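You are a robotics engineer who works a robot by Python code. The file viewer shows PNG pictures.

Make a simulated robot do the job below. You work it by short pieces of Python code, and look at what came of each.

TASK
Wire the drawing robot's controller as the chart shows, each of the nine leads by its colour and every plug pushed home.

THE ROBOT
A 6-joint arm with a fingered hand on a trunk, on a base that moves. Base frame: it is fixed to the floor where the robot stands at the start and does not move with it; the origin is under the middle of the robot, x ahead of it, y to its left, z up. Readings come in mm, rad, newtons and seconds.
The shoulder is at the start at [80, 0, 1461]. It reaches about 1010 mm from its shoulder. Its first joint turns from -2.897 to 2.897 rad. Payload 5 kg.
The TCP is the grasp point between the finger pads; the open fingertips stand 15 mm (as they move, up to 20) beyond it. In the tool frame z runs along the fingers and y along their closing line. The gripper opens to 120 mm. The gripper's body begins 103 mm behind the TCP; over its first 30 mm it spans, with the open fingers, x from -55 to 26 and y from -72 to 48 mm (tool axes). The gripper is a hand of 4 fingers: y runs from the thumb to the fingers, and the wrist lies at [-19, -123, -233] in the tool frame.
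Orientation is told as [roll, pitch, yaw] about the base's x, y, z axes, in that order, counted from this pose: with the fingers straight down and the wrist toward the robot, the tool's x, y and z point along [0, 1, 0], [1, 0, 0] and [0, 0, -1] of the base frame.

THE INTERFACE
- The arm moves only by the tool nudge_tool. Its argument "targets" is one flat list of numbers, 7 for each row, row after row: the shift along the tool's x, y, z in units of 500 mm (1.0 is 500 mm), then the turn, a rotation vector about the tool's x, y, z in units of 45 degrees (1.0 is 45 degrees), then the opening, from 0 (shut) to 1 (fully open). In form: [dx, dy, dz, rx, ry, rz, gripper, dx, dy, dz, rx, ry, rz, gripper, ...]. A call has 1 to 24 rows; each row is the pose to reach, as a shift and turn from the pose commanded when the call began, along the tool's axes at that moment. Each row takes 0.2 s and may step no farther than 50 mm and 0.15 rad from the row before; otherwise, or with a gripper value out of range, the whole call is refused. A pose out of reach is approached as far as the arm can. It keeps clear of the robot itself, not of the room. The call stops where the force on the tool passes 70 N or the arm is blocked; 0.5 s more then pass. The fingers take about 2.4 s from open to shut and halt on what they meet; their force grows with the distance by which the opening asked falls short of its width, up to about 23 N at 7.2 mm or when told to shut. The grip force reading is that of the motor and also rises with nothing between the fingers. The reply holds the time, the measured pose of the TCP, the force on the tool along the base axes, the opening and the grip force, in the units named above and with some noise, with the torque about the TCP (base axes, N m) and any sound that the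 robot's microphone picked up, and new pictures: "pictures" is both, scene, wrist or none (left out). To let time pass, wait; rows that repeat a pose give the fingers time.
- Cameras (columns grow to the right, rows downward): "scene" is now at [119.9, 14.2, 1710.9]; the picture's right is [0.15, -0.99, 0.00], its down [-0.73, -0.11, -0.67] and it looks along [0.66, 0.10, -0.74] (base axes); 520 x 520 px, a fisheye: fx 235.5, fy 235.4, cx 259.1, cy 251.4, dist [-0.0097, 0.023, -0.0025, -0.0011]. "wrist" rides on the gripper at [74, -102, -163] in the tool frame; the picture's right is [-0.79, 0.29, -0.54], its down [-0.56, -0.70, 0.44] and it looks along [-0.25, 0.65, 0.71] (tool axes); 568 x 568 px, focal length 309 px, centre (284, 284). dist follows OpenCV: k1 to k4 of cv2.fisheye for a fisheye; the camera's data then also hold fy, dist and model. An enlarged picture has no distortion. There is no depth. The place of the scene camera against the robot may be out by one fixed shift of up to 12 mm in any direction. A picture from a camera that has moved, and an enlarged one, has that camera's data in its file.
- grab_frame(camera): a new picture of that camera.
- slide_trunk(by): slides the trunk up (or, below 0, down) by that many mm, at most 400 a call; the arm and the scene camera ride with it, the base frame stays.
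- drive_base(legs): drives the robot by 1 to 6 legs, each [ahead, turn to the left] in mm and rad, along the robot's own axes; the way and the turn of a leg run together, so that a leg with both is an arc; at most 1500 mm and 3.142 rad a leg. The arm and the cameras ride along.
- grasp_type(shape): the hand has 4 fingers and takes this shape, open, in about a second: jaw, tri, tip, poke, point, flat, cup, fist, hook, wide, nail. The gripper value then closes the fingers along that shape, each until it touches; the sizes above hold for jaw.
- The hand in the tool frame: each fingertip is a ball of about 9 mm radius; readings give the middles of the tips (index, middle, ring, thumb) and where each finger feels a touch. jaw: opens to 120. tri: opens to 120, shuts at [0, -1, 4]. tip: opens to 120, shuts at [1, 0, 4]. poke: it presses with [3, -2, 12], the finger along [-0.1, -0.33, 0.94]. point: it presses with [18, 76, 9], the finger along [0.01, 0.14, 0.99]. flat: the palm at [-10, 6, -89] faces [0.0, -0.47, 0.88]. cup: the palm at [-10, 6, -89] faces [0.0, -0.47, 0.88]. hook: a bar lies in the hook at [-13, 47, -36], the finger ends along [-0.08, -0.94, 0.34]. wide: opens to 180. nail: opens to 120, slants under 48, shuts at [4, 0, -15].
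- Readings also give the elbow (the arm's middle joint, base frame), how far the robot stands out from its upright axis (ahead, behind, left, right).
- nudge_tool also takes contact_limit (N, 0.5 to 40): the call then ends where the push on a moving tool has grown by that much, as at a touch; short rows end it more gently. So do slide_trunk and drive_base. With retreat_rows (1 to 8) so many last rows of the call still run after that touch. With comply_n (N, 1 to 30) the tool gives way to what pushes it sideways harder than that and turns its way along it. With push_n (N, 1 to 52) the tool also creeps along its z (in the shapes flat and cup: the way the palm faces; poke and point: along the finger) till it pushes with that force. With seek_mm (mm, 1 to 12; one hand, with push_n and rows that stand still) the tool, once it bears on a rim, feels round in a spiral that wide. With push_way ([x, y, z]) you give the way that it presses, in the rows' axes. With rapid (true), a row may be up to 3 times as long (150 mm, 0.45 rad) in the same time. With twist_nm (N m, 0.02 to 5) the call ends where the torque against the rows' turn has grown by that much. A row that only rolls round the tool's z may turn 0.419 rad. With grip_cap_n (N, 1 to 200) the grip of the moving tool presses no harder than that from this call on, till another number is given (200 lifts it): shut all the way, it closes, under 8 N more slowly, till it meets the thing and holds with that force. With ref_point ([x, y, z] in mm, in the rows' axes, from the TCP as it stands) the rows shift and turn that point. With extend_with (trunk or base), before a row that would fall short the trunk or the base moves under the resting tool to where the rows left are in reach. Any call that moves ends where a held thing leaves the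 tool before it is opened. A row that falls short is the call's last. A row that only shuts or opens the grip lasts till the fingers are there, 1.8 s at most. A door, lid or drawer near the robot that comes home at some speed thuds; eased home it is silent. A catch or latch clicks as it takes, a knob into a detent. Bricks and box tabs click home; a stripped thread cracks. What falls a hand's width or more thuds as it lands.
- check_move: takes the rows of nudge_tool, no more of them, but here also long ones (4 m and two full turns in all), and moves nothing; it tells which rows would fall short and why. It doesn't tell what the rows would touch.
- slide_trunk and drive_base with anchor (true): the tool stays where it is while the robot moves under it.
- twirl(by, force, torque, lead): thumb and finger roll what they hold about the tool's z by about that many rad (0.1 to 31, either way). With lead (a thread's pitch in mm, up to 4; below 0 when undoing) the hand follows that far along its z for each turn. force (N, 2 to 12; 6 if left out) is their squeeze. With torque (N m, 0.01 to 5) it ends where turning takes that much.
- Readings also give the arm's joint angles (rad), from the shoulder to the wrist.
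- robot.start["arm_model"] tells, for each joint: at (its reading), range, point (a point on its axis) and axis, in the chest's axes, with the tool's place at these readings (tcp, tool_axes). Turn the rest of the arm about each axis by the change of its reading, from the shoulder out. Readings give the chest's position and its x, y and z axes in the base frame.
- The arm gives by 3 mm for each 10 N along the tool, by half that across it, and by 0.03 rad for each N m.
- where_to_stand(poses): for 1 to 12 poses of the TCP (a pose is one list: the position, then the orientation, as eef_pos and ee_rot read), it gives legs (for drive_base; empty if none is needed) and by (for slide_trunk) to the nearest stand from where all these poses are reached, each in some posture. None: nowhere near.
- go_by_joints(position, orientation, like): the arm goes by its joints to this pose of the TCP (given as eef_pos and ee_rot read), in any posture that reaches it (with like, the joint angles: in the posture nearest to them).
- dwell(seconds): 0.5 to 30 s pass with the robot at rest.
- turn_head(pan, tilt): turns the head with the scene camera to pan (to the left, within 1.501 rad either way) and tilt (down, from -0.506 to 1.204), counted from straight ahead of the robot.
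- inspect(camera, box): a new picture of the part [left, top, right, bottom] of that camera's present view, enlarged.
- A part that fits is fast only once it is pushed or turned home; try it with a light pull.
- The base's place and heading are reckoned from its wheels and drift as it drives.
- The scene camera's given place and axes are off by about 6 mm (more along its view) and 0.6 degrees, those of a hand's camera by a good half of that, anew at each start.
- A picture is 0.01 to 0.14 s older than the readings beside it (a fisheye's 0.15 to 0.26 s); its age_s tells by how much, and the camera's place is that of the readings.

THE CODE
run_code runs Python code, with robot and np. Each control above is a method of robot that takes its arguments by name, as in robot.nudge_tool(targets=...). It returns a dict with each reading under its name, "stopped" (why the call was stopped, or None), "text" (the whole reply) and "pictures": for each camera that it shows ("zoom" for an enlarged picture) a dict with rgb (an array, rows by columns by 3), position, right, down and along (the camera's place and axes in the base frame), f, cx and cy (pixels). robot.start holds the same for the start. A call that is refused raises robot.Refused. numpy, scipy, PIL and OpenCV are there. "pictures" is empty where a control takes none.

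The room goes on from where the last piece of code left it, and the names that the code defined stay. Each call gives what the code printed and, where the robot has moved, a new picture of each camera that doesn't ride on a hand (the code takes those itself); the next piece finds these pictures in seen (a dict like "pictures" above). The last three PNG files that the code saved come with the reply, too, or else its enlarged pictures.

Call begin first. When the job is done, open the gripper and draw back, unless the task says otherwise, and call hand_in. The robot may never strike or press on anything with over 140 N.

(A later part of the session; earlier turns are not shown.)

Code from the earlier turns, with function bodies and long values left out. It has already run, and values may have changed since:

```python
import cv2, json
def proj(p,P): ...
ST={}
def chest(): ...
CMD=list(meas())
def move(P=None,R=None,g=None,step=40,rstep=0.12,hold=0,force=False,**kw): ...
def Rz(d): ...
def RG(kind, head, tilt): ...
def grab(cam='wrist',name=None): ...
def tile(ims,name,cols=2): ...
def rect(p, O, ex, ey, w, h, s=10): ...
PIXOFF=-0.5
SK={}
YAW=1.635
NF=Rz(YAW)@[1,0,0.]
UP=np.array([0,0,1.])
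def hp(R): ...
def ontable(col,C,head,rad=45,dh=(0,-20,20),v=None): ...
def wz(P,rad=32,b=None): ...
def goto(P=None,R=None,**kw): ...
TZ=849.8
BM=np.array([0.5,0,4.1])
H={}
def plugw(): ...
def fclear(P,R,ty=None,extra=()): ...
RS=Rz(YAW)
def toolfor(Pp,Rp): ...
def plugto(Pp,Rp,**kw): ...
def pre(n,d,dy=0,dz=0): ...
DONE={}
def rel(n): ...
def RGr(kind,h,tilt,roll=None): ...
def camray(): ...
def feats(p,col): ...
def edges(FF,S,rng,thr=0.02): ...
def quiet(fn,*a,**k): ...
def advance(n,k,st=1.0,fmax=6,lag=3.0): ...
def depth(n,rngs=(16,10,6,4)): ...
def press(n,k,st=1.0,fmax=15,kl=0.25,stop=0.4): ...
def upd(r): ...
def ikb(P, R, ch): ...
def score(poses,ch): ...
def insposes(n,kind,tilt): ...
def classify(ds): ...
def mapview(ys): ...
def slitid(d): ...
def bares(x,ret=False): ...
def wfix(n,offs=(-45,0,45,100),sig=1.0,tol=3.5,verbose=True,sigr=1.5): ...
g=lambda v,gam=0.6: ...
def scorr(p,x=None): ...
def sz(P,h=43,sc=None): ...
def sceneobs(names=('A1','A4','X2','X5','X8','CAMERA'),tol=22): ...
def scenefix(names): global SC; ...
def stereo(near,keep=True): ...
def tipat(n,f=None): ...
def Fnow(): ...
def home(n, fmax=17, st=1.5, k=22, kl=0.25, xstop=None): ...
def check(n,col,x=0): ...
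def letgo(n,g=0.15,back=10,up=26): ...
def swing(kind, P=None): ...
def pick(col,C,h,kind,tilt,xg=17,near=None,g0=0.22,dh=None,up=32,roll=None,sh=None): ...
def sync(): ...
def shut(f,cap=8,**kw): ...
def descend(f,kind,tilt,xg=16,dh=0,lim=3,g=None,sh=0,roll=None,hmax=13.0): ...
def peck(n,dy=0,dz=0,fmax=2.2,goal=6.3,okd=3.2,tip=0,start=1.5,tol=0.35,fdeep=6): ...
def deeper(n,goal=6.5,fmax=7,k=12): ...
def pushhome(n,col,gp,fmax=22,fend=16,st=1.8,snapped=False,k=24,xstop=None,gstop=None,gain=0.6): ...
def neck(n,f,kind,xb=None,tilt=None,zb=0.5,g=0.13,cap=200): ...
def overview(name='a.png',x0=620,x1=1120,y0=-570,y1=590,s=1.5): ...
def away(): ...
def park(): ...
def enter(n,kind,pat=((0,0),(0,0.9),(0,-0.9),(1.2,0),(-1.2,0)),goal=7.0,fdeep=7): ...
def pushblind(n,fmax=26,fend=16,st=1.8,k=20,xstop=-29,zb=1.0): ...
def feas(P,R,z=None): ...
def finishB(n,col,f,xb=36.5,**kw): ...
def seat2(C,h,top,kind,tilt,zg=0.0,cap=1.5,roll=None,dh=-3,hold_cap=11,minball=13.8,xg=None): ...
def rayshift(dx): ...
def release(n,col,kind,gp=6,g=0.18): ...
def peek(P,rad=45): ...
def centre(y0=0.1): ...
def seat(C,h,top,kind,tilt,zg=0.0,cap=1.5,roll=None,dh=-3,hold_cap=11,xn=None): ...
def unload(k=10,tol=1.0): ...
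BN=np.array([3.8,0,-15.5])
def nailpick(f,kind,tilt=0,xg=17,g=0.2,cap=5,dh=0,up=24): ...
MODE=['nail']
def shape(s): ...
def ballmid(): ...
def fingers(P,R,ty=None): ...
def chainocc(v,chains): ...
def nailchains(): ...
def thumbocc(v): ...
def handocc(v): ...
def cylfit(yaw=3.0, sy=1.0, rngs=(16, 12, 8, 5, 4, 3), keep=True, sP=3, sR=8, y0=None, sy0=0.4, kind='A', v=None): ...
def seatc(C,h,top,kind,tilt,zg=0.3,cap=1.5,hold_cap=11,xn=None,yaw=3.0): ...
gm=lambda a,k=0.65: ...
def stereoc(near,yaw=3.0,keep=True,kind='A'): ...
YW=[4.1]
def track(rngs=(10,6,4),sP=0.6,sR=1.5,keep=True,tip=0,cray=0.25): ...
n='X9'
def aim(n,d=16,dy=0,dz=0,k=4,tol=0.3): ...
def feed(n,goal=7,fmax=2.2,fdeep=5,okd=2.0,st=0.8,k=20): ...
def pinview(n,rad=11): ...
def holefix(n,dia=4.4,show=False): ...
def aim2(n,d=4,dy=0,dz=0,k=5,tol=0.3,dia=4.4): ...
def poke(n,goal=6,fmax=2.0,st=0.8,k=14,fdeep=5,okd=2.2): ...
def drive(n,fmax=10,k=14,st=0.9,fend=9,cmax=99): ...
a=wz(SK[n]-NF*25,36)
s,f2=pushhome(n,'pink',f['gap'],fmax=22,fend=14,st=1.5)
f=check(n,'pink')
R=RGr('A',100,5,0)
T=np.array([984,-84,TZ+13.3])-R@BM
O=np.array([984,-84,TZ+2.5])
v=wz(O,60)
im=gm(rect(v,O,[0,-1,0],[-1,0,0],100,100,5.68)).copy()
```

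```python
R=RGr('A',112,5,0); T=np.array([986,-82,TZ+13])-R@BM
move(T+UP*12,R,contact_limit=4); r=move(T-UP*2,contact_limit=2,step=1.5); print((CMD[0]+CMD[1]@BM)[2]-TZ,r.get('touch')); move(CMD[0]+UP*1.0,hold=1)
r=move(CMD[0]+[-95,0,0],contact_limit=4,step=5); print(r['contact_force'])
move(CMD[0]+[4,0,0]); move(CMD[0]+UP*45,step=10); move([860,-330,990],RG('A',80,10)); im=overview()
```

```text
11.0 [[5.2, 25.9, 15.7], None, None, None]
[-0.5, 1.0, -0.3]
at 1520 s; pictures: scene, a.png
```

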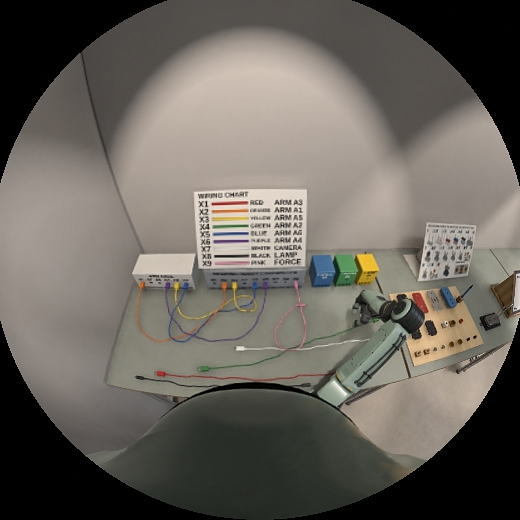

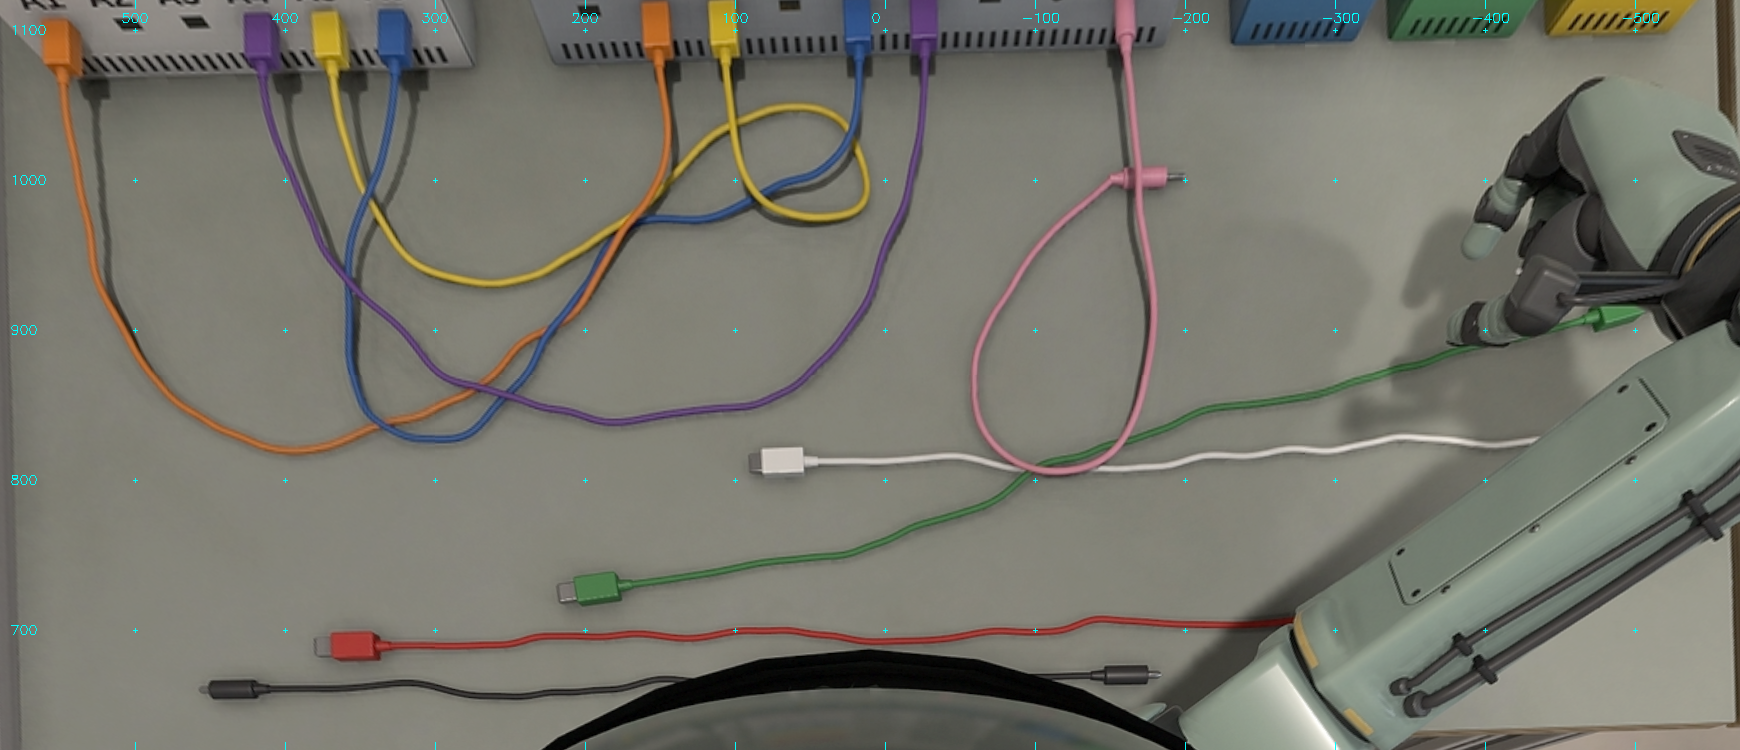

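```python
move([930,-230,975],RG('B',-90,10)); shape('nail'); move(g=0.19,hold=10)
R=RGr('B',-90,12,0); goto(np.array([997,-178,TZ+52])-R@BM,R); wfix('X9'); f=ontable('pink',(1000,-174),-90)
R=RGr('B',f['h']-3,0,0); print(fclear(f['P']-f['R'][:,0]*11+UP*5-R@BM,R,extra=[('X9',(SK['X9'],RS))]))
tile([f['im'],gm(grab()['rgb'])],'a.png',2)
```

```text
fix [0.27 0.82 0.13] [0.3  0.04 0.17] 23 ['X7'] res 0.02 0.38
pink centre [ 999.81 -171.76  856.26] hpr [-87.9   0.1  -0. ] fit 81 90 0.62 to face 88.2
{'box': (np.float64(31.7), 'im'), 'wall': 668, 'X9': (np.float64(9.3), 'im')}
at 1528 s; pictures: scene, a.png
```

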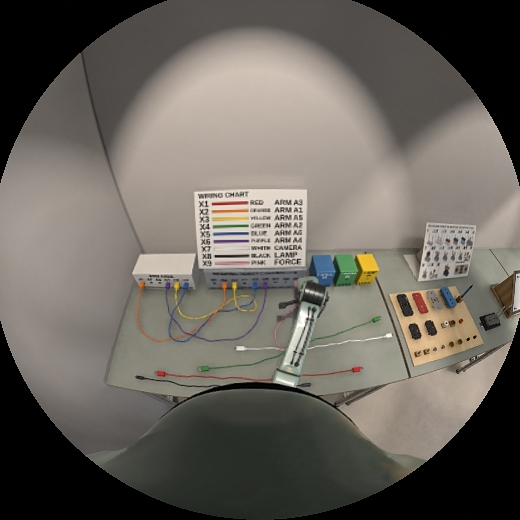

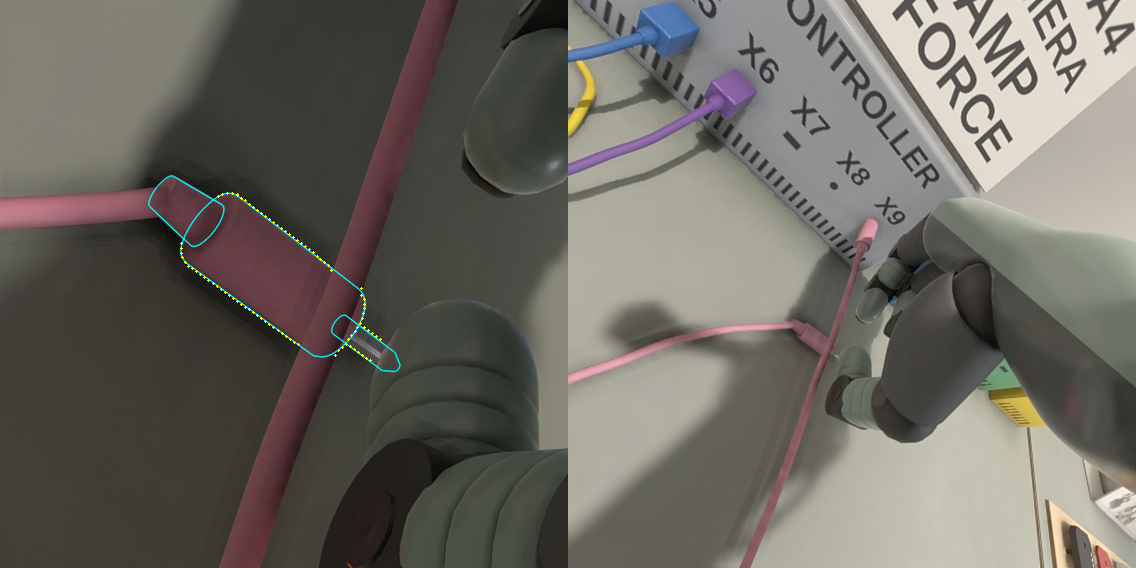

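```python
def nailpick(f,kind,tilt=0,xg=17,g=0.2,cap=5,dh=-3,up=24,app=0):
    R=RGr(kind,f['h']+dh,tilt,0); G=f['P']-f['R'][:,0]*xg; G[2]=TZ+10; T=G-R@BN; o=f['R'][:,0]*app
    goto(T+UP*(22+app*2)+o,R,g=g,force=True); move(T+UP*6+o,contact_limit=4,force=True)
    if app: move(T+UP*6,contact_limit=4,force=True)
    r=move(T-UP*5,contact_limit=2.5,step=1.2,hold=1,force=True)
    print('ball height',round((CMD[0]+CMD[1]@BN)[2]-TZ,1),r.get('touch'),r['contact_force']); a=wz(f['C'],36)
    r=move(g=0.0,hold=8,grip_cap_n=cap,push_n=3,force=True); print('shut',r['finger_gap'],r['gripper_force'],r['fingertips'][0],r['fingertips'][3],r.get('touch'),r['contact_force'],round((CMD[0]+CMD[1]@BN)[2]-TZ,1)); b=wz(f['C'],36)
    H.clear(); H.update(col=f['col'],P=CMD[1].T@(f['P']-CMD[0]),R=CMD[1].T@f['R'])
    r=move(CMD[0]+UP*up,step=8,hold=2,force=True); print('lifted',r['finger_gap'],r['gripper_force'],r['fingertips'][0],r['fingertips'][3],r.get('touch')); c=wz(plugw()[0]-plugw()[1][:,0]*8,36)
    return [gm(a['rgb']),gm(b['rgb']),gm(c['rgb'])]
ims=nailpick(f,'B',0,xg=11,g=0.19,up=6,app=12); tile(ims,'a.png',3)
```

```text
STOPPED: stopped in row 9: the force on the tool changed by as much a
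ball height 9.9 [[9.2, 15.2, -6.3], None, None, None] [-0.8, 0.6, 1.3]
shut 6.6 4.7 [6.9, 11.0, -14.4] [3.2, -14.7, -17.8] [[5.5, 5.5, -11.3], None, None, [3.4, -7.3, -13.8]] [-0.3, 0.3, 2.4] 9.2
lifted 6.2 4.8 [5.2, 11.5, -15.4] [3.2, -14.7, -15.9] [[4.8, 4.8, -13.4], None, None, [2.3, -6.8, -14.2]]
at 1538 s; pictures: scene, a.png
```

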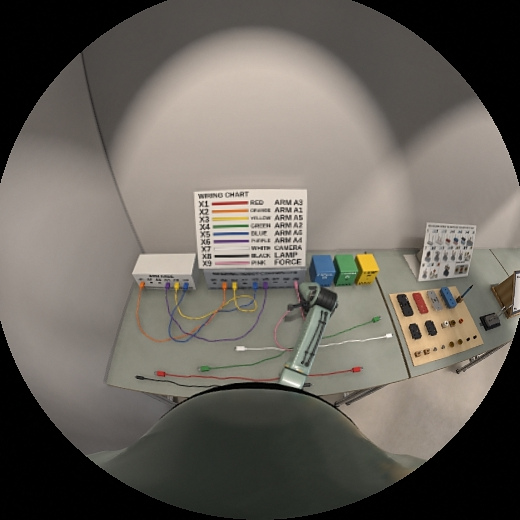

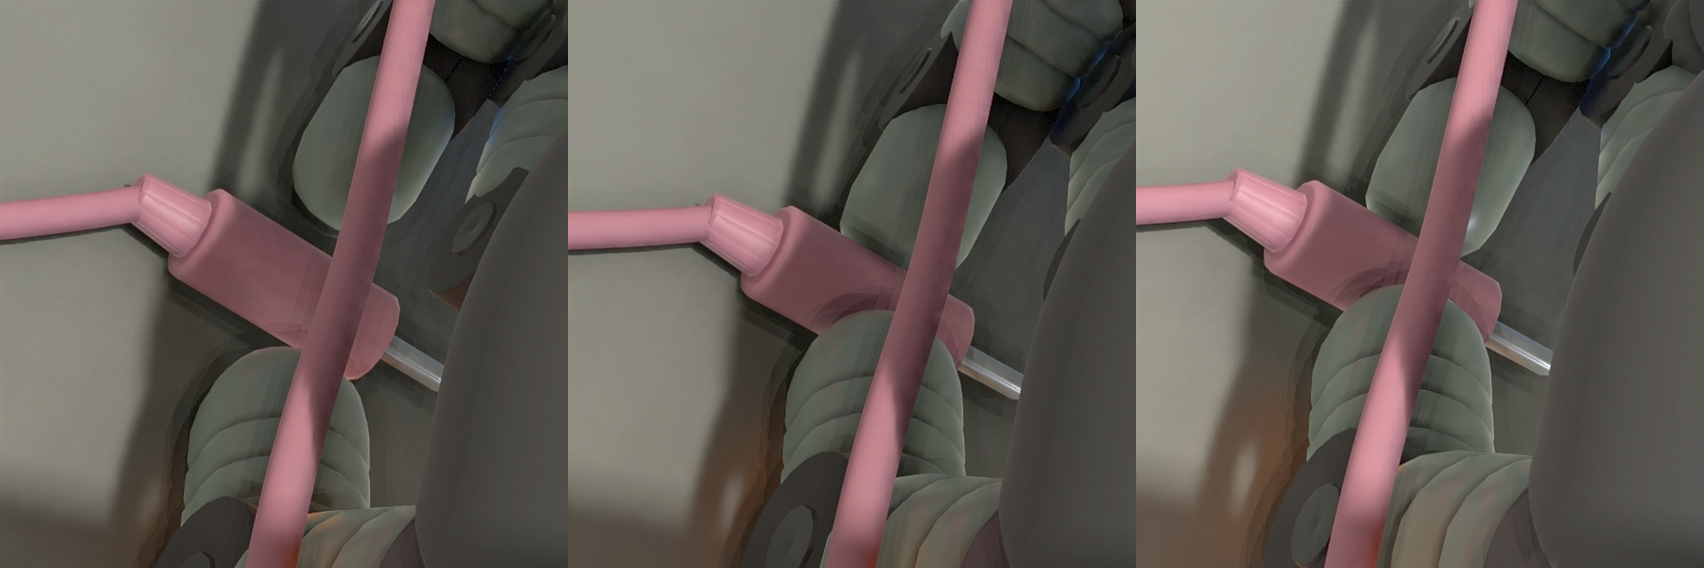

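```python
for h in(-40,-25,-10,0,15):
    C=np.array([965,-300,TZ+11.]); a=RGr('A',h-3,25,0); b=RGr('B',h-3,0,0); fa=feas(C-a@BM,a); fb=feas(C-b@BM,b); print(h,fa and fa[1:],fb and fb[1:])
for n_ in('FORCE','CAMERA','LAMP'):
    for tilt in(20,33):
        a=RGr('A',YAW-3,tilt,0); fa=feas(SK[n_]-NF*25-a@BM,a); print(n_,tilt,fa)
```

```text
-40 (0.37, (8, 'table', 'rp')) (0.4, (9, 'table', 'it'))
-25 (0.53, (8, 'table', 'rp')) (0.33, (9, 'table', 'it'))
-10 (0.71, (8, 'table', 'rp')) (0.3, (10, 'table', 'it'))
0 (0.82, (8, 'table', 'rp')) None
15 (0.9, (8, 'table', 'rp')) None
FORCE 20 ([0.28, 0.4, 1.39, -0.56, -1.33, 1.44], 0.68, (16, 'box', 'tt'))
FORCE 33 ([0.3, 0.29, 1.48, -0.54, -1.12, 1.57], 0.89, (16, 'box', 'it'))
CAMERA 20 ([0.45, 0.51, 1.21, -0.49, -1.18, 1.32], 0.82, (16, 'box', 'tt'))
CAMERA 33 ([0.48, 0.4, 1.31, -0.43, -0.98, 1.41], 1.02, (16, 'box', 'it'))
LAMP 20 ([0.6, 0.69, 0.89, -0.44, -0.99, 1.24], 0.86, (16, 'box', 'tt'))
LAMP 33 ([0.64, 0.58, 1.02, -0.34, -0.82, 1.29], 0.99, (16, 'box', 'it'))
at 1538 s; pictures: none, as the robot has not moved
```

```python
move(CMD[0]+[-5,-50,0],step=10,force=True); R=RGr('B',-28,0,0); move(np.array([965,-300,TZ+18])-R@BM,R,step=12,rstep=0.08,force=True,hold=1)
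r=move(CMD[0]-UP*12,contact_limit=1.5,step=1.2,force=True); print(r.get('touch')); move(g=0.2,hold=6,force=True); move(CMD[0]+UP*40,step=10,force=True)
move([950,-300,960],RG('A',90,0)); R=RGr('A',-25,20,0); goto(np.array([940,-290,TZ+50])-R@BM,R); wfix('FORCE'); f=ontable('pink',(962,-299),-25); tile([f['im'],gm(grab()['rgb'])],'a.png',2)
```

```text
STOPPED: stopped in row 7: the force on the tool changed by as much a
[[5.6, 3.6, -13.3], None, None, [3.6, -7.7, -13.2]]
fix [ 0.81 -0.42 -0.26] [-0.03 -0.22  0.26] 11 [] res 0.07 0.21
pink centre [ 955.27 -310.67  856.25] hpr [-37.5   0.4   0. ] fit 88 120 0.69 to face 136.7
at 1555 s; pictures: scene, a.png
```

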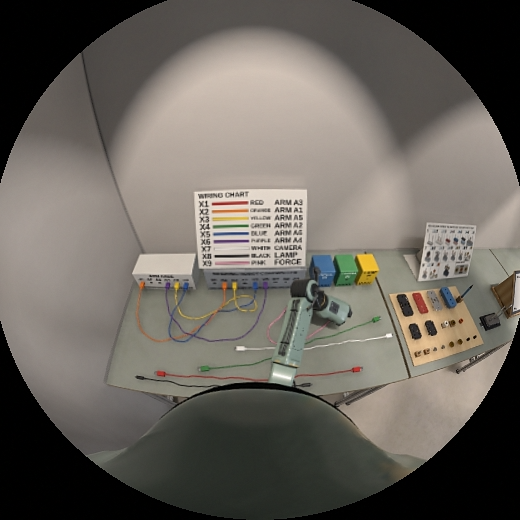

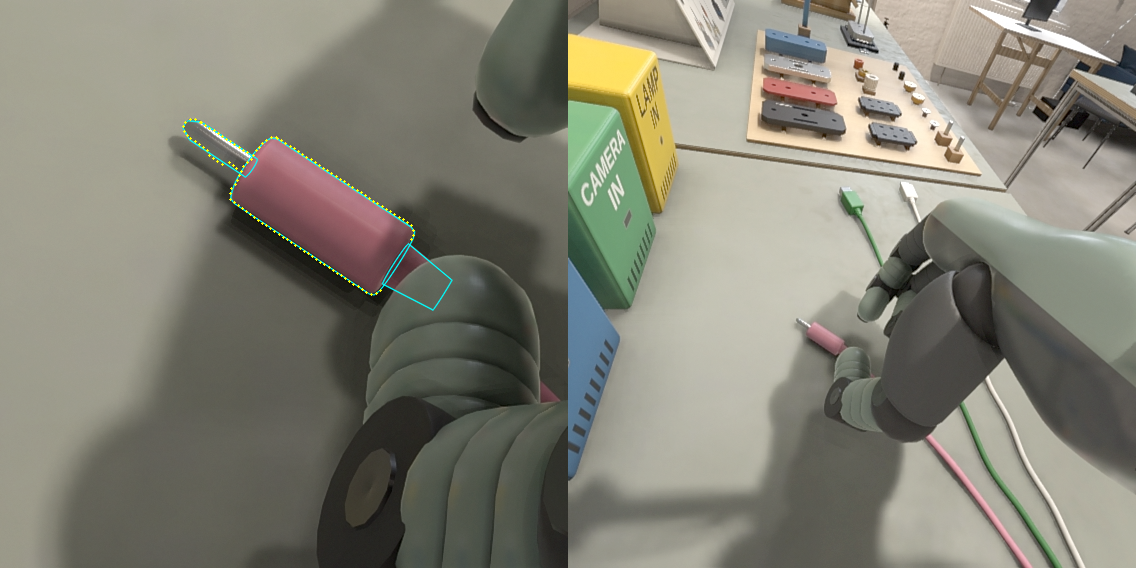

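```python
R=RGr('A',-40,26,0); goto(f['C']-f['R'][:,0]*28+UP*36-R@BM,R); f=ontable('pink',f['C'],f['h'])
ims=nailpick(f,'A',26,xg=17,g=0.19,up=24); f1=cylfit(3.5,sy=1.0,rngs=(12,8,5,4,3)); tile(ims[1:]+[f1['im']],'a.png',3)
```

```text
pink centre [ 954.55 -309.92  856.25] hpr [-37.5   0.2  -0. ] fit 106 124 0.65 to face 137.4
STOPPED: stopped in row 7: the force on the tool changed by as much a
ball height 10.9 [None, None, None, [-3.1, -22.6, -6.9]] [1.1, 0.1, 0.4]
shut 5.8 4.8 [5.7, 10.2, -15.1] [2.4, -15.3, -17.4] [[5.0, 3.5, -12.7], None, None, [1.1, -8.6, -13.1]] [-1.1, 1.0, 3.0] 11.1
lifted 5.6 2.7 [4.7, 10.1, -14.0] [3.1, -15.9, -16.7] [[3.9, 3.0, -13.0], None, None, [1.8, -8.5, -14.3]]
cyl: hpr [-38.9   3.6   0. ] ball [-15.2   1.2   5.6] tool yaw 1.5 tilt 22.3 fit 99 108 0.54
at 1565 s; pictures: scene, a.png
```

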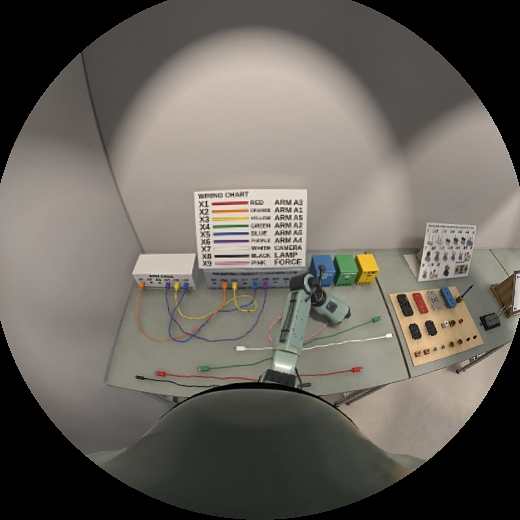

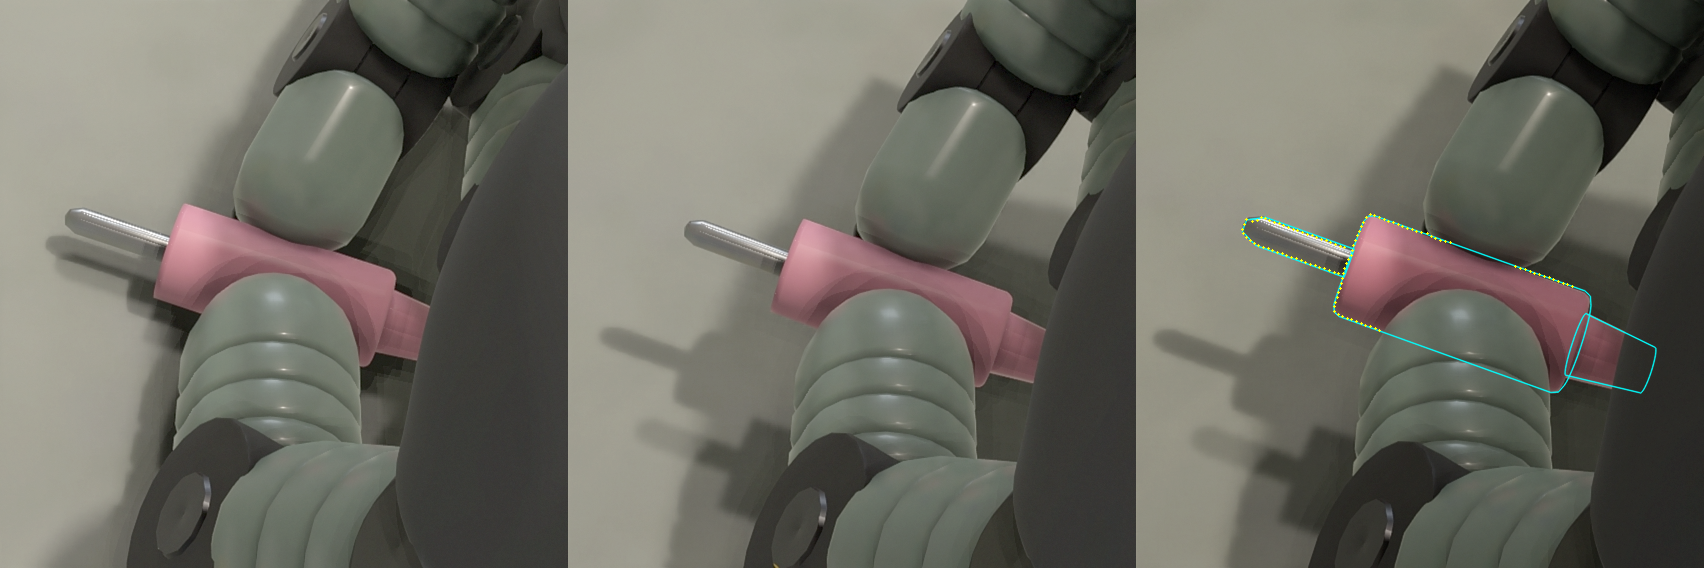

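```python
def setz(z):
    cr=H['R'].T@(CMD[1].T@camray()); b=H['R'].T@(ballmid()-H['P']); s=(b[2]-z)/cr[2]; H['P']=H['P']+H['R']@cr*s; print('moved by',round(s,1),H['R'].T@(ballmid()-H['P']))
n='FORCE'; YW[0]=2.5; f=cylfit(2.5,sy=.2,rngs=(6,4,3)); setz(4.3)
plugto([1000,-290,905],Rz(-10),step=10,rstep=0.06); plugto(pre(n,20),RS,step=8,rstep=0.06,hold=4); sync(); wfix(n); wfix(n)
f=track(rngs=(10,6,4,3),sP=0.6,sR=3,tip=8,cray=0.03); print(tipat(n),hp(RS.T@f['R']),H['R'].T@(ballmid()-H['P']),f['good'],fclear(*toolfor(pre(n,-8),RS)))
plugto(pre(n,10),RS,step=4,hold=4); wfix(n); im=holefix(n,show=True); f=track(rngs=(6,4,3),sP=0.6,sR=2,tip=8,cray=0.03); print(tipat(n),hp(RS.T@f['R']))
im=cv2.resize(cv2.normalize(im,None,0,255,cv2.NORM_MINMAX).astype(np.uint8),(568,568)); tile([f['im'],pinview(n,14),np.dstack([im]*3)],'a.png',3)
```

```text
cyl: hpr [-37.9   5.   -0.1] ball [-15.1   1.3   5.7] tool yaw 2.5 tilt 20.9 fit 87 101 0.57
moved by -1.7 [-15.1    0.39   4.3 ]
fix [-0.52  1.05 -0.11] [0.33 0.21 0.05] 2 [] res 0.01 0.02
fix [ 0.01 -0.   -0.02] [-0.   -0.    0.01] 2 [] res 0.01 0.01
[-19.38   1.28  -1.62] [-0.5  4.6  0.1] [-13.99  -0.74   5.88] 64 {'box': (np.float64(8.1), 'cam'), 'wall': 731}
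NO FIX
  hole -1.25 -1.48 score 0.58
[-8.24  1.12  0.01] [ 0.2  2.9 -0. ]
at 1571 s; pictures: scene, a.png
```

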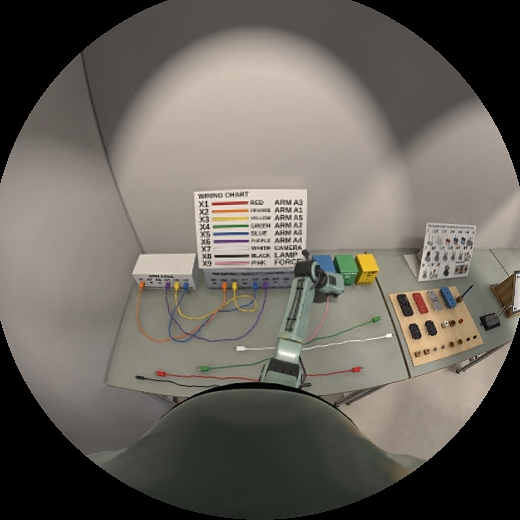

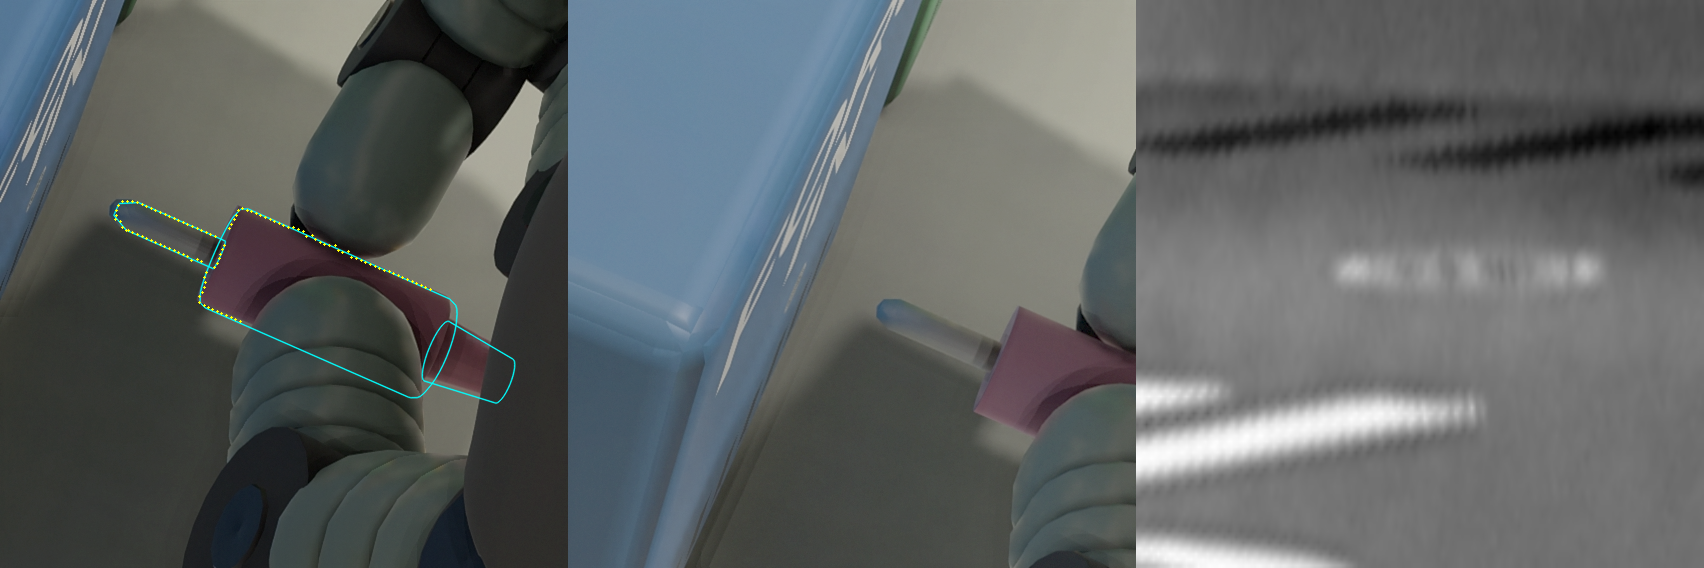

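```python
def touches(k=6):
    a=[]
    for i in range(k):
        r=move(hold=1,force=True); t=r.get('touch')
        if t and t[0] and t[3]: a.append(np.r_[t[0],t[3],r['fingertips'][0],r['fingertips'][3],r['gripper_force']])
    m=np.mean(a,0); print('touch',m[:3].round(1),m[3:6].round(1),'tips',m[6:9].round(1),m[9:12].round(1),'gf',m[12].round(1),len(a)); return m
move(CMD[0]-NF*32,step=5,hold=3,force=True); sync(); m=touches(); f=cylfit(2.5,sy=.5,y0=(m[1]+m[4])/2,sy0=.05,rngs=(12,8,6,4,3)); a=f['im']
move(hold=10,grip_cap_n=11,force=True); m=touches(); f=cylfit(2.5,sy=.5,y0=(m[1]+m[4])/2,sy0=.05,rngs=(12,8,6,4,3))
move(hold=15,force=True); m=touches(); f=cylfit(2.5,sy=.5,y0=(m[1]+m[4])/2,sy0=.05,rngs=(12,8,6,4,3))
tile([a,f['im'],gm(grab()['rgb'])],'a.png',3)
```

```text
touch [ 1.1  3.1 -8. ] [  1.9  -8.3 -11.1] tips [  5.3  10.  -15.4] [  3.4 -14.9 -15.7] gf 2.9 6
cyl: hpr [-0.1  0.5  0.2] ball [-14.3  -0.1   7.5] tool yaw 0.4 tilt 16.2 fit 93 115 0.57
touch [ 1.   3.2 -8.3] [ 1.9 -8.  -8.4] tips [  5.7  10.4 -14.4] [  3.4 -14.9 -15.7] gf 4.9 6
cyl: hpr [ 0.9  0.8 -0. ] ball [-14.   -0.    8.1] tool yaw 1.4 tilt 15.9 fit 84 111 0.57
touch [ 0.9  2.7 -8.2] [ 2.1 -8.  -9.3] tips [  5.7  10.4 -14.4] [  3.4 -14.9 -15.7] gf 5.3 6
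cyl: hpr [ 1.1  1.  -0. ] ball [-14.   -0.3   7.7] tool yaw 1.5 tilt 15.6 fit 87 110 0.57
at 1588 s; pictures: scene, a.png
```

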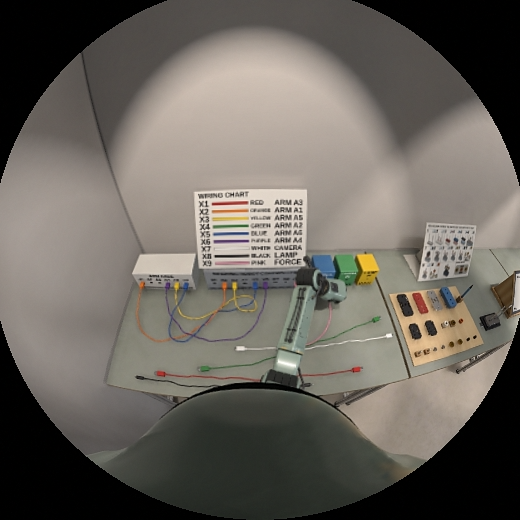

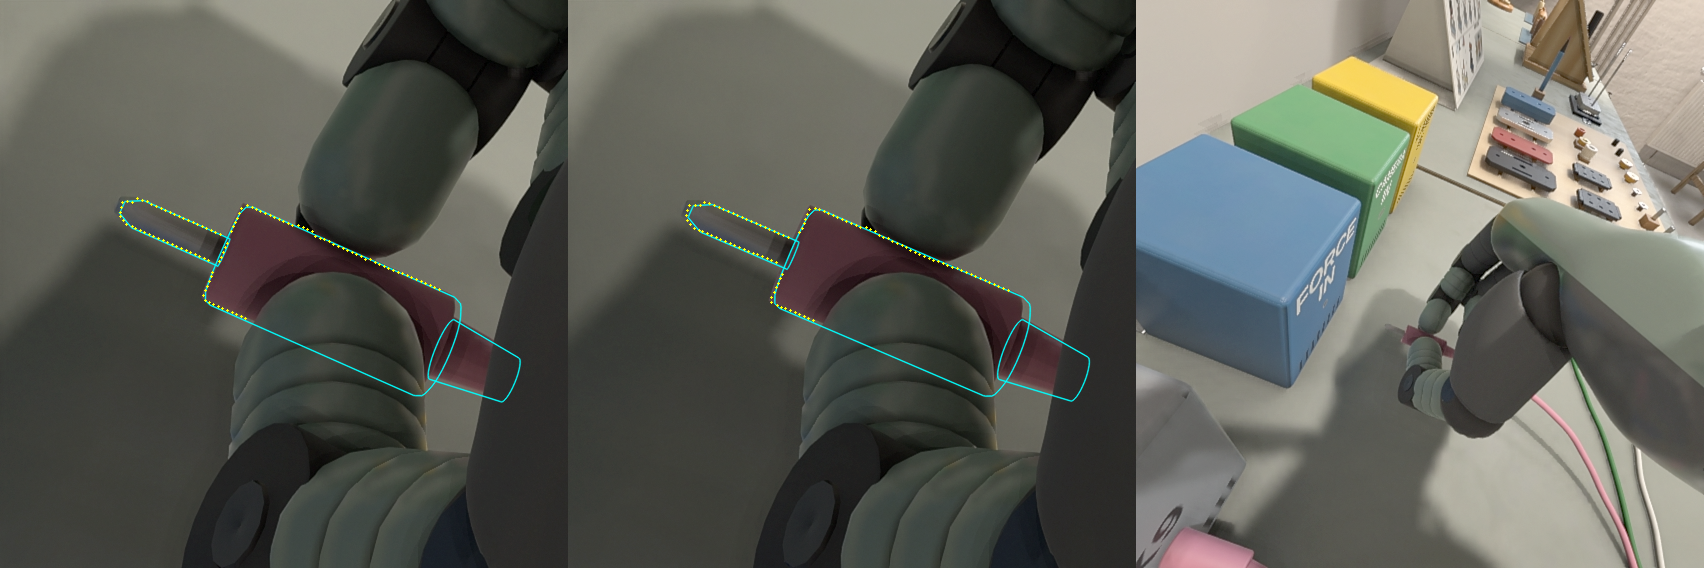

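```python
def holefix(n,dia=4.4,show=False,bright=False,lim=2.0):
    v=wz(SK[n]-NF*5,14); ray_=SK[n]-v['position']; dist=np.linalg.norm(ray_); ray_/=dist; e1=np.cross(NF,ray_); e1/=np.linalg.norm(e1); e2=np.cross(ray_,e1); gz=ray_@NF
    if gz<0.03: print('  hole not visible',round(gz,3)); return None
    a=np.arange(-7,7.01,.05); b=np.arange(-3.5,3.51,.05); A,B=np.meshgrid(a,b); X=SK[n]+A[...,None]*e1+B[...,None]*e2; u=proj(v,X.reshape(-1,3))+PIXOFF
    L=np.log(np.asarray(v['rgb']).astype(np.float32).mean(2)+10); im=cv2.remap(L,u[:,0].reshape(A.shape).astype(np.float32),u[:,1].reshape(A.shape).astype(np.float32),cv2.INTER_LINEAR)
    ta=np.arange(-dia/2-1,dia/2+1.01,.05); ta-=ta.mean(); tb=np.arange(-(dia/2*gz+0.35),dia/2*gz+0.351,.05); tb-=tb.mean(); TA,TB=np.meshgrid(ta,tb)
    rr=(TA/(dia/2))**2+(TB/max(dia/2*gz,.06))**2; t=(rr>1).astype(np.float32)
    if bright: t=(rr<1)*1.0-(rr<0.55)*0.5
    t=cv2.GaussianBlur(t.astype(np.float32),(0,0),1.5)
    m=cv2.matchTemplate(im,t,cv2.TM_CCOEFF_NORMED); ya=b[0]+(np.arange(m.shape[0])+(len(tb)-1)/2)*.05; xa=a[0]+(np.arange(m.shape[1])+(len(ta)-1)/2)*.05
    m2=m-0.08*(ya[:,None]**2+0.2*xa[None]**2); i,j=np.unravel_index(m2.argmax(),m.shape); d=xa[j]*e1+ya[i]*e2; ok=m[i,j]>0.62
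    if ok: CMD[0]=CMD[0]-d
    print('  hole',round(xa[j],2),round(ya[i],2),'score',round(float(m[i,j]),2),'graze',round(gz,3))
    if show:
        o=np.dstack([cv2.normalize(im,None,0,255,cv2.NORM_MINMAX).astype(np.uint8)]*3).copy(); o=cv2.resize(o,(568,568)); cv2.drawMarker(o,(int((xa[j]+7)/14*568),int((ya[i]+3.5)/7*568)),(255,0,0),cv2.MARKER_CROSS,12,1); return o
    return ok
YW[0]=1.5; setz(7.0); ims=[]
plugto(pre(n,30),RS,step=4,hold=4); sync(); wfix(n); ims.append(holefix(n,5.6,True,True))
plugto(pre(n,14),RS,step=4,hold=4); ims.append(holefix(n,5.6,True,True)); f=track(rngs=(6,4,3),sP=0.5,sR=1.2,tip=8,cray=0.03); print(tipat(n),hp(RS.T@f['R']),f['good']); tile(ims+[f['im']],'a.png',3)
```

```text
moved by -0.8 [-14.06  -0.73   7.  ]
fix [0.79 0.92 0.54] [ 0.12 -0.31  0.25] 5 [] res 0.07 0.12
  hole -1.65 0.5 score 0.25 graze 0.133
  hole 0.4 -0.5 score 0.68 graze 0.054
[-13.3   -0.65   0.24] [-0.9 -0.2 -0. ] 83
at 1591 s; pictures: scene, a.png
```

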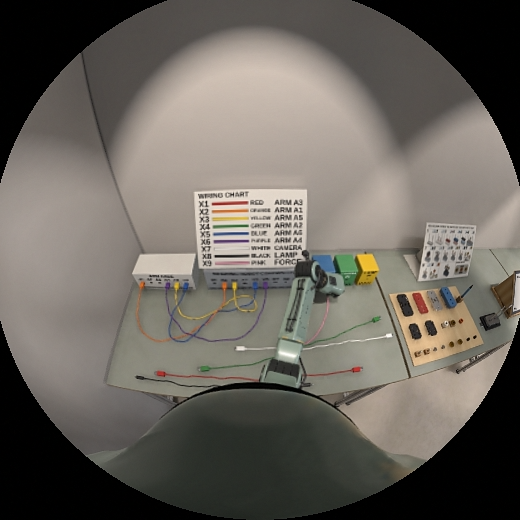

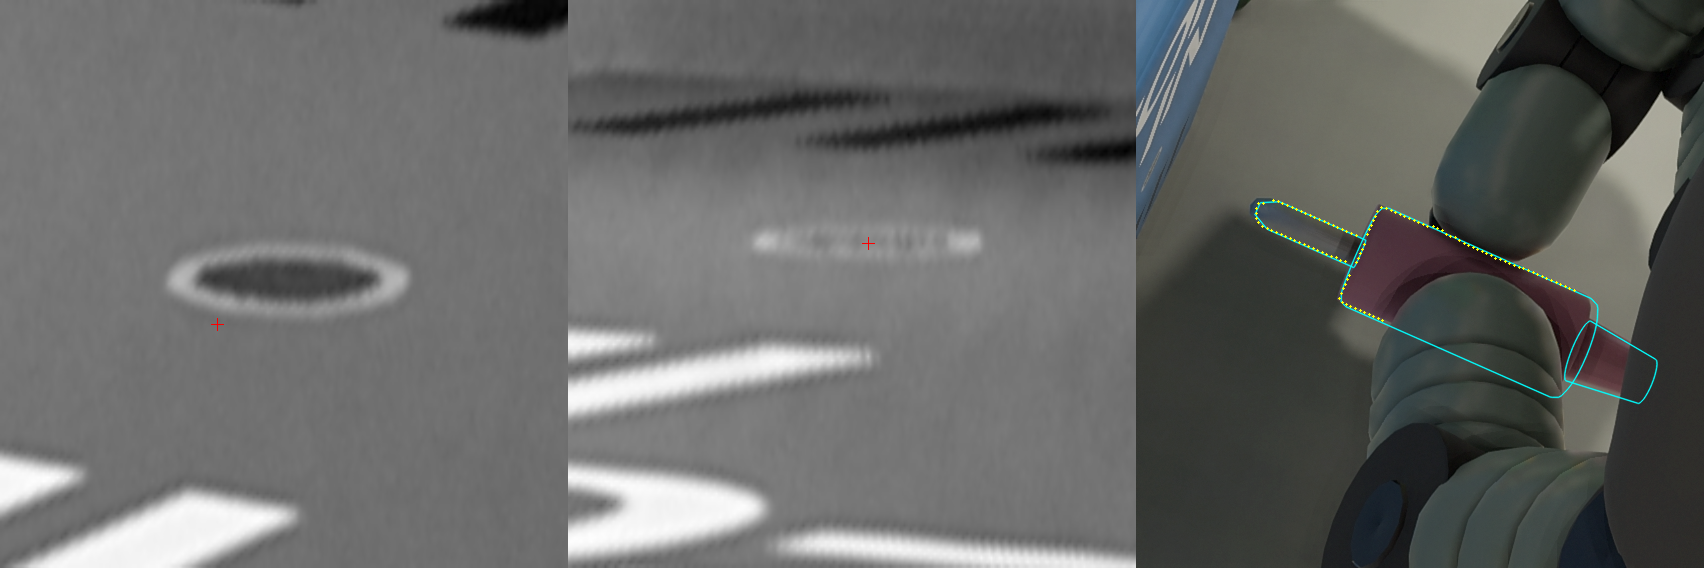

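```python
plugto(pre(n,2),RS,step=3,hold=4,force=True); f=track(rngs=(6,4,3),sP=0.5,sR=1.2,tip=8,cray=0.03); print(tipat(n)); d=poke(n,goal=6.5,fdeep=5); print(d,ST['torque']); tile([f['im'],pinview(n,25)],'a.png',2)
```

```text
[-2.19  0.02  0.04]
   cmd 0.0 F [-0.58 -0.05 -0.27]
   cmd 0.8 F [-0.51  0.33  0.14]
   cmd 1.6 F [-0.64  0.12  0.26]
   cmd 2.4 F [-0.31  0.29  0.11]
   cmd 3.2 F [-1.04 -0.01  0.25]
   cmd 4.0 F [-2.8   0.02 -0.29]
   cmd 4.8 F [-2.48 -0.32  0.29]
   cmd 5.6 F [-4.18 -0.02  0.38]
   cmd 6.4 F [-4.41 -0.02  0.08]
   cmd 7.2 F [-3.33  1.23  0.19]
   cmd 8.0 F [-3.97  1.2   0.11]
   cmd 8.8 F [-4.14  1.21  0.3 ]
   cmd 9.6 F [-5.4   0.64  0.01]
6.357712464280359 [-0.01, -0.06, 0.01]
at 1608 s; pictures: scene, a.png
```

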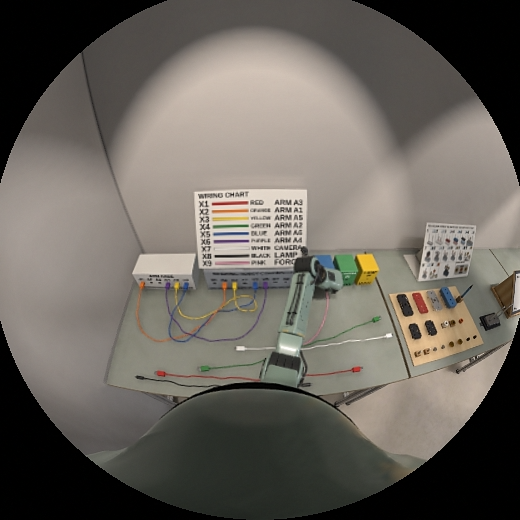

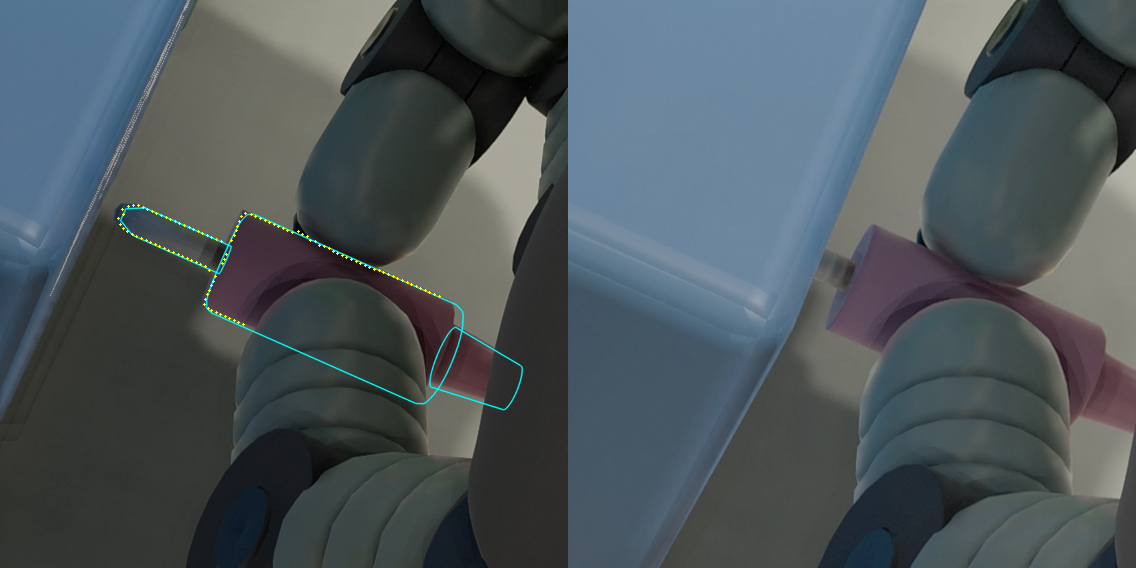

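```python
def nailoff(n,col,gp=5,g=0.21):
    unload(); sync(); move(g=g,hold=6,force=True); print('open',ST.get('touch'),Fnow()); move(CMD[0]-NF*6+UP*4,step=4,force=True); move(CMD[0]-NF*10+UP*24,step=6,force=True)
    DONE[n]=col; R=RGr('A',YAW-3,33,0); move(SK[n]-NF*55+UP*28-R@BM,R,step=10,rstep=0.08,hold=3); sync(); return check(n,col,gp)
def finishA(n,col,gp,xb,zb=0.3,fmax=22,fend=14):
    if MODE[0]!='tip': move(CMD[0]-NF*45+UP*38,step=15); shape('tip'); move(g=0.13,hold=10)
    R=RGr('A',YAW-2,33,-2); move(SK[n]-NF*(xb+22)+UP*28-R@BM,R,g=0.13,step=10,hold=3); sync(); f=check(n,col,gp)
    neck(n,f,'A',xb=xb,zb=zb); s,f2=pushhome(n,col,f['gap'],fmax=fmax,fend=fend,st=1.5); letgo(n); f3=check(n,col); print('snapped',s); return [f['im'],f2['im'],f3['im']]
move(CMD[0]+NF*0.8,hold=3,force=True); f=nailoff(n,'pink'); ims=[f['im']]
if 1<f['gap']<8 and f['good']>50: ims=finishA(n,'pink',f['gap'],37.1)
tile(ims,'a.png',3)
```

```text
unloaded [0.28, 0.46, 0.27]
open None [-0.08  0.24 -0.07]
CHECK FORCE pink gap 5.8 [-0.02  0.05] [ 2.1  3.1 -0.1] 78 116
CHECK FORCE pink gap 5.8 [-0.08 -0.01] [ 1.8  2.5 -0. ] 83 115
neck [3.4, 6.5, 4.7] [0.2, -12.9, 2.1] [[3.6, 0.0, 3.2], None, None, [1.9, -5.6, 2.4]] [-0.48 -0.24  0.05] 23.2
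  gap 5.8 [ 2.4  1.8 -0. ] ball [-43.2  -3.8  -1.8] F [-2.05 -1.3   0.45] 62 [1, 0, 0, 1]
  gap 5.2 [ 1.6  1.8 -0. ] ball [-42.5  -2.6  -1.1] F [-5.52 -1.69  0.18] 70 [1, 0, 0, 1]
  gap 4.7 [ 1.4  1.6 -0. ] ball [-41.8  -2.3  -1. ] F [-6.45 -1.67  0.  ] 73 [1, 0, 0, 1]
  gap 3.9 [ 0.8  1.1 -0. ] ball [-40.9  -1.4   0. ] F [-8.65 -2.5  -0.25] 91 [1, 0, 0, 1]
  gap 3.3 [ 1.4  0.7 -0. ] ball [-40.1  -1.7   0.7] F [-9.56 -2.67 -0.2 ] 97 [1, 0, 0, 1]
  gap 2.9 [ 1.2  0.7 -0. ] ball [-39.6  -1.5   0.6] F [-10.76  -2.62  -1.03] 99 [1, 0, 0, 1]
  gap 1.0 [ 0.9  0.4 -0. ] ball [-37.7  -0.9   1.1] F [-10.51  -3.2   -1.15] 99 [1, 0, 0, 1]
  >> HEARD snap at 1640.4
  gap -0.5 [ 0.7  0.2 -0. ] ball [-36.1  -0.7   1.2] F [-11.48  -3.27  -0.97] 97 [1, 0, 0, 1]
  gap -0.9 [ 1.2  1.1 -0. ] ball [-35.4  -0.6   1.2] F [-12.36  -3.9   -1.64] 97 [1, 0, 0, 1]
  gap -0.9 [ 1.3  1.1 -0. ] ball [-35.2  -0.6   1.1] F [-13.69  -3.96  -1.52] 97 [1, 0, 0, 1]
  gap -0.9 [ 2.  1. -0.] ball [-34.7  -0.9   1.5] F [-16.8   -4.1   -2.81] 94 [1, 0, 0, 1]
  gap -0.9 [ 2.1  1.1 -0. ] ball [-34.7  -0.9   1.5] F [-17.64  -4.2   -2.52] 94 [1, 0, 0, 1]
  gap -0.9 [ 2.1  1.1 -0. ] ball [-34.7  -0.9   1.5] F [-17.    -4.22  -2.03] 94 [1, 0, 0, 1]
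unloaded [-0.72, -0.19, -0.27]
CHECK FORCE pink gap -0.7 [-0.04  0.16] [ 2.5  1.6 -0. ] 96 116
snapped True
at 1656 s; pictures: scene, a.png
```

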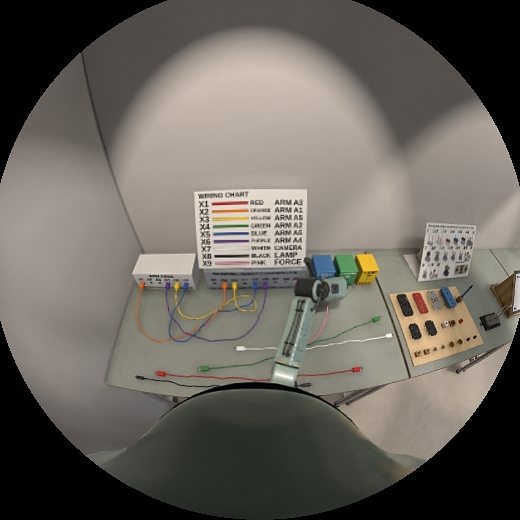

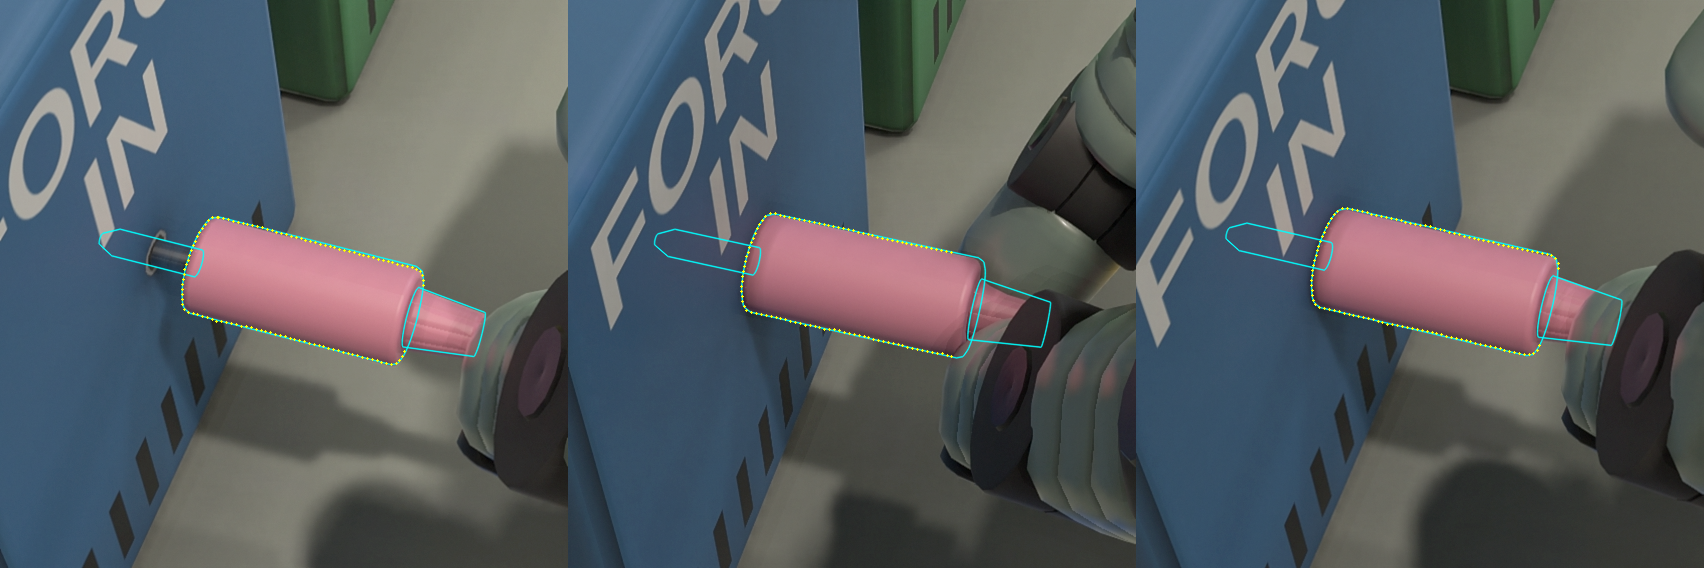

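```python
park(); im=overview(); print(chest()[0])
```

```text
[ 379.3   -0.7 1417.7]
at 1663 s; pictures: scene, a.png
```

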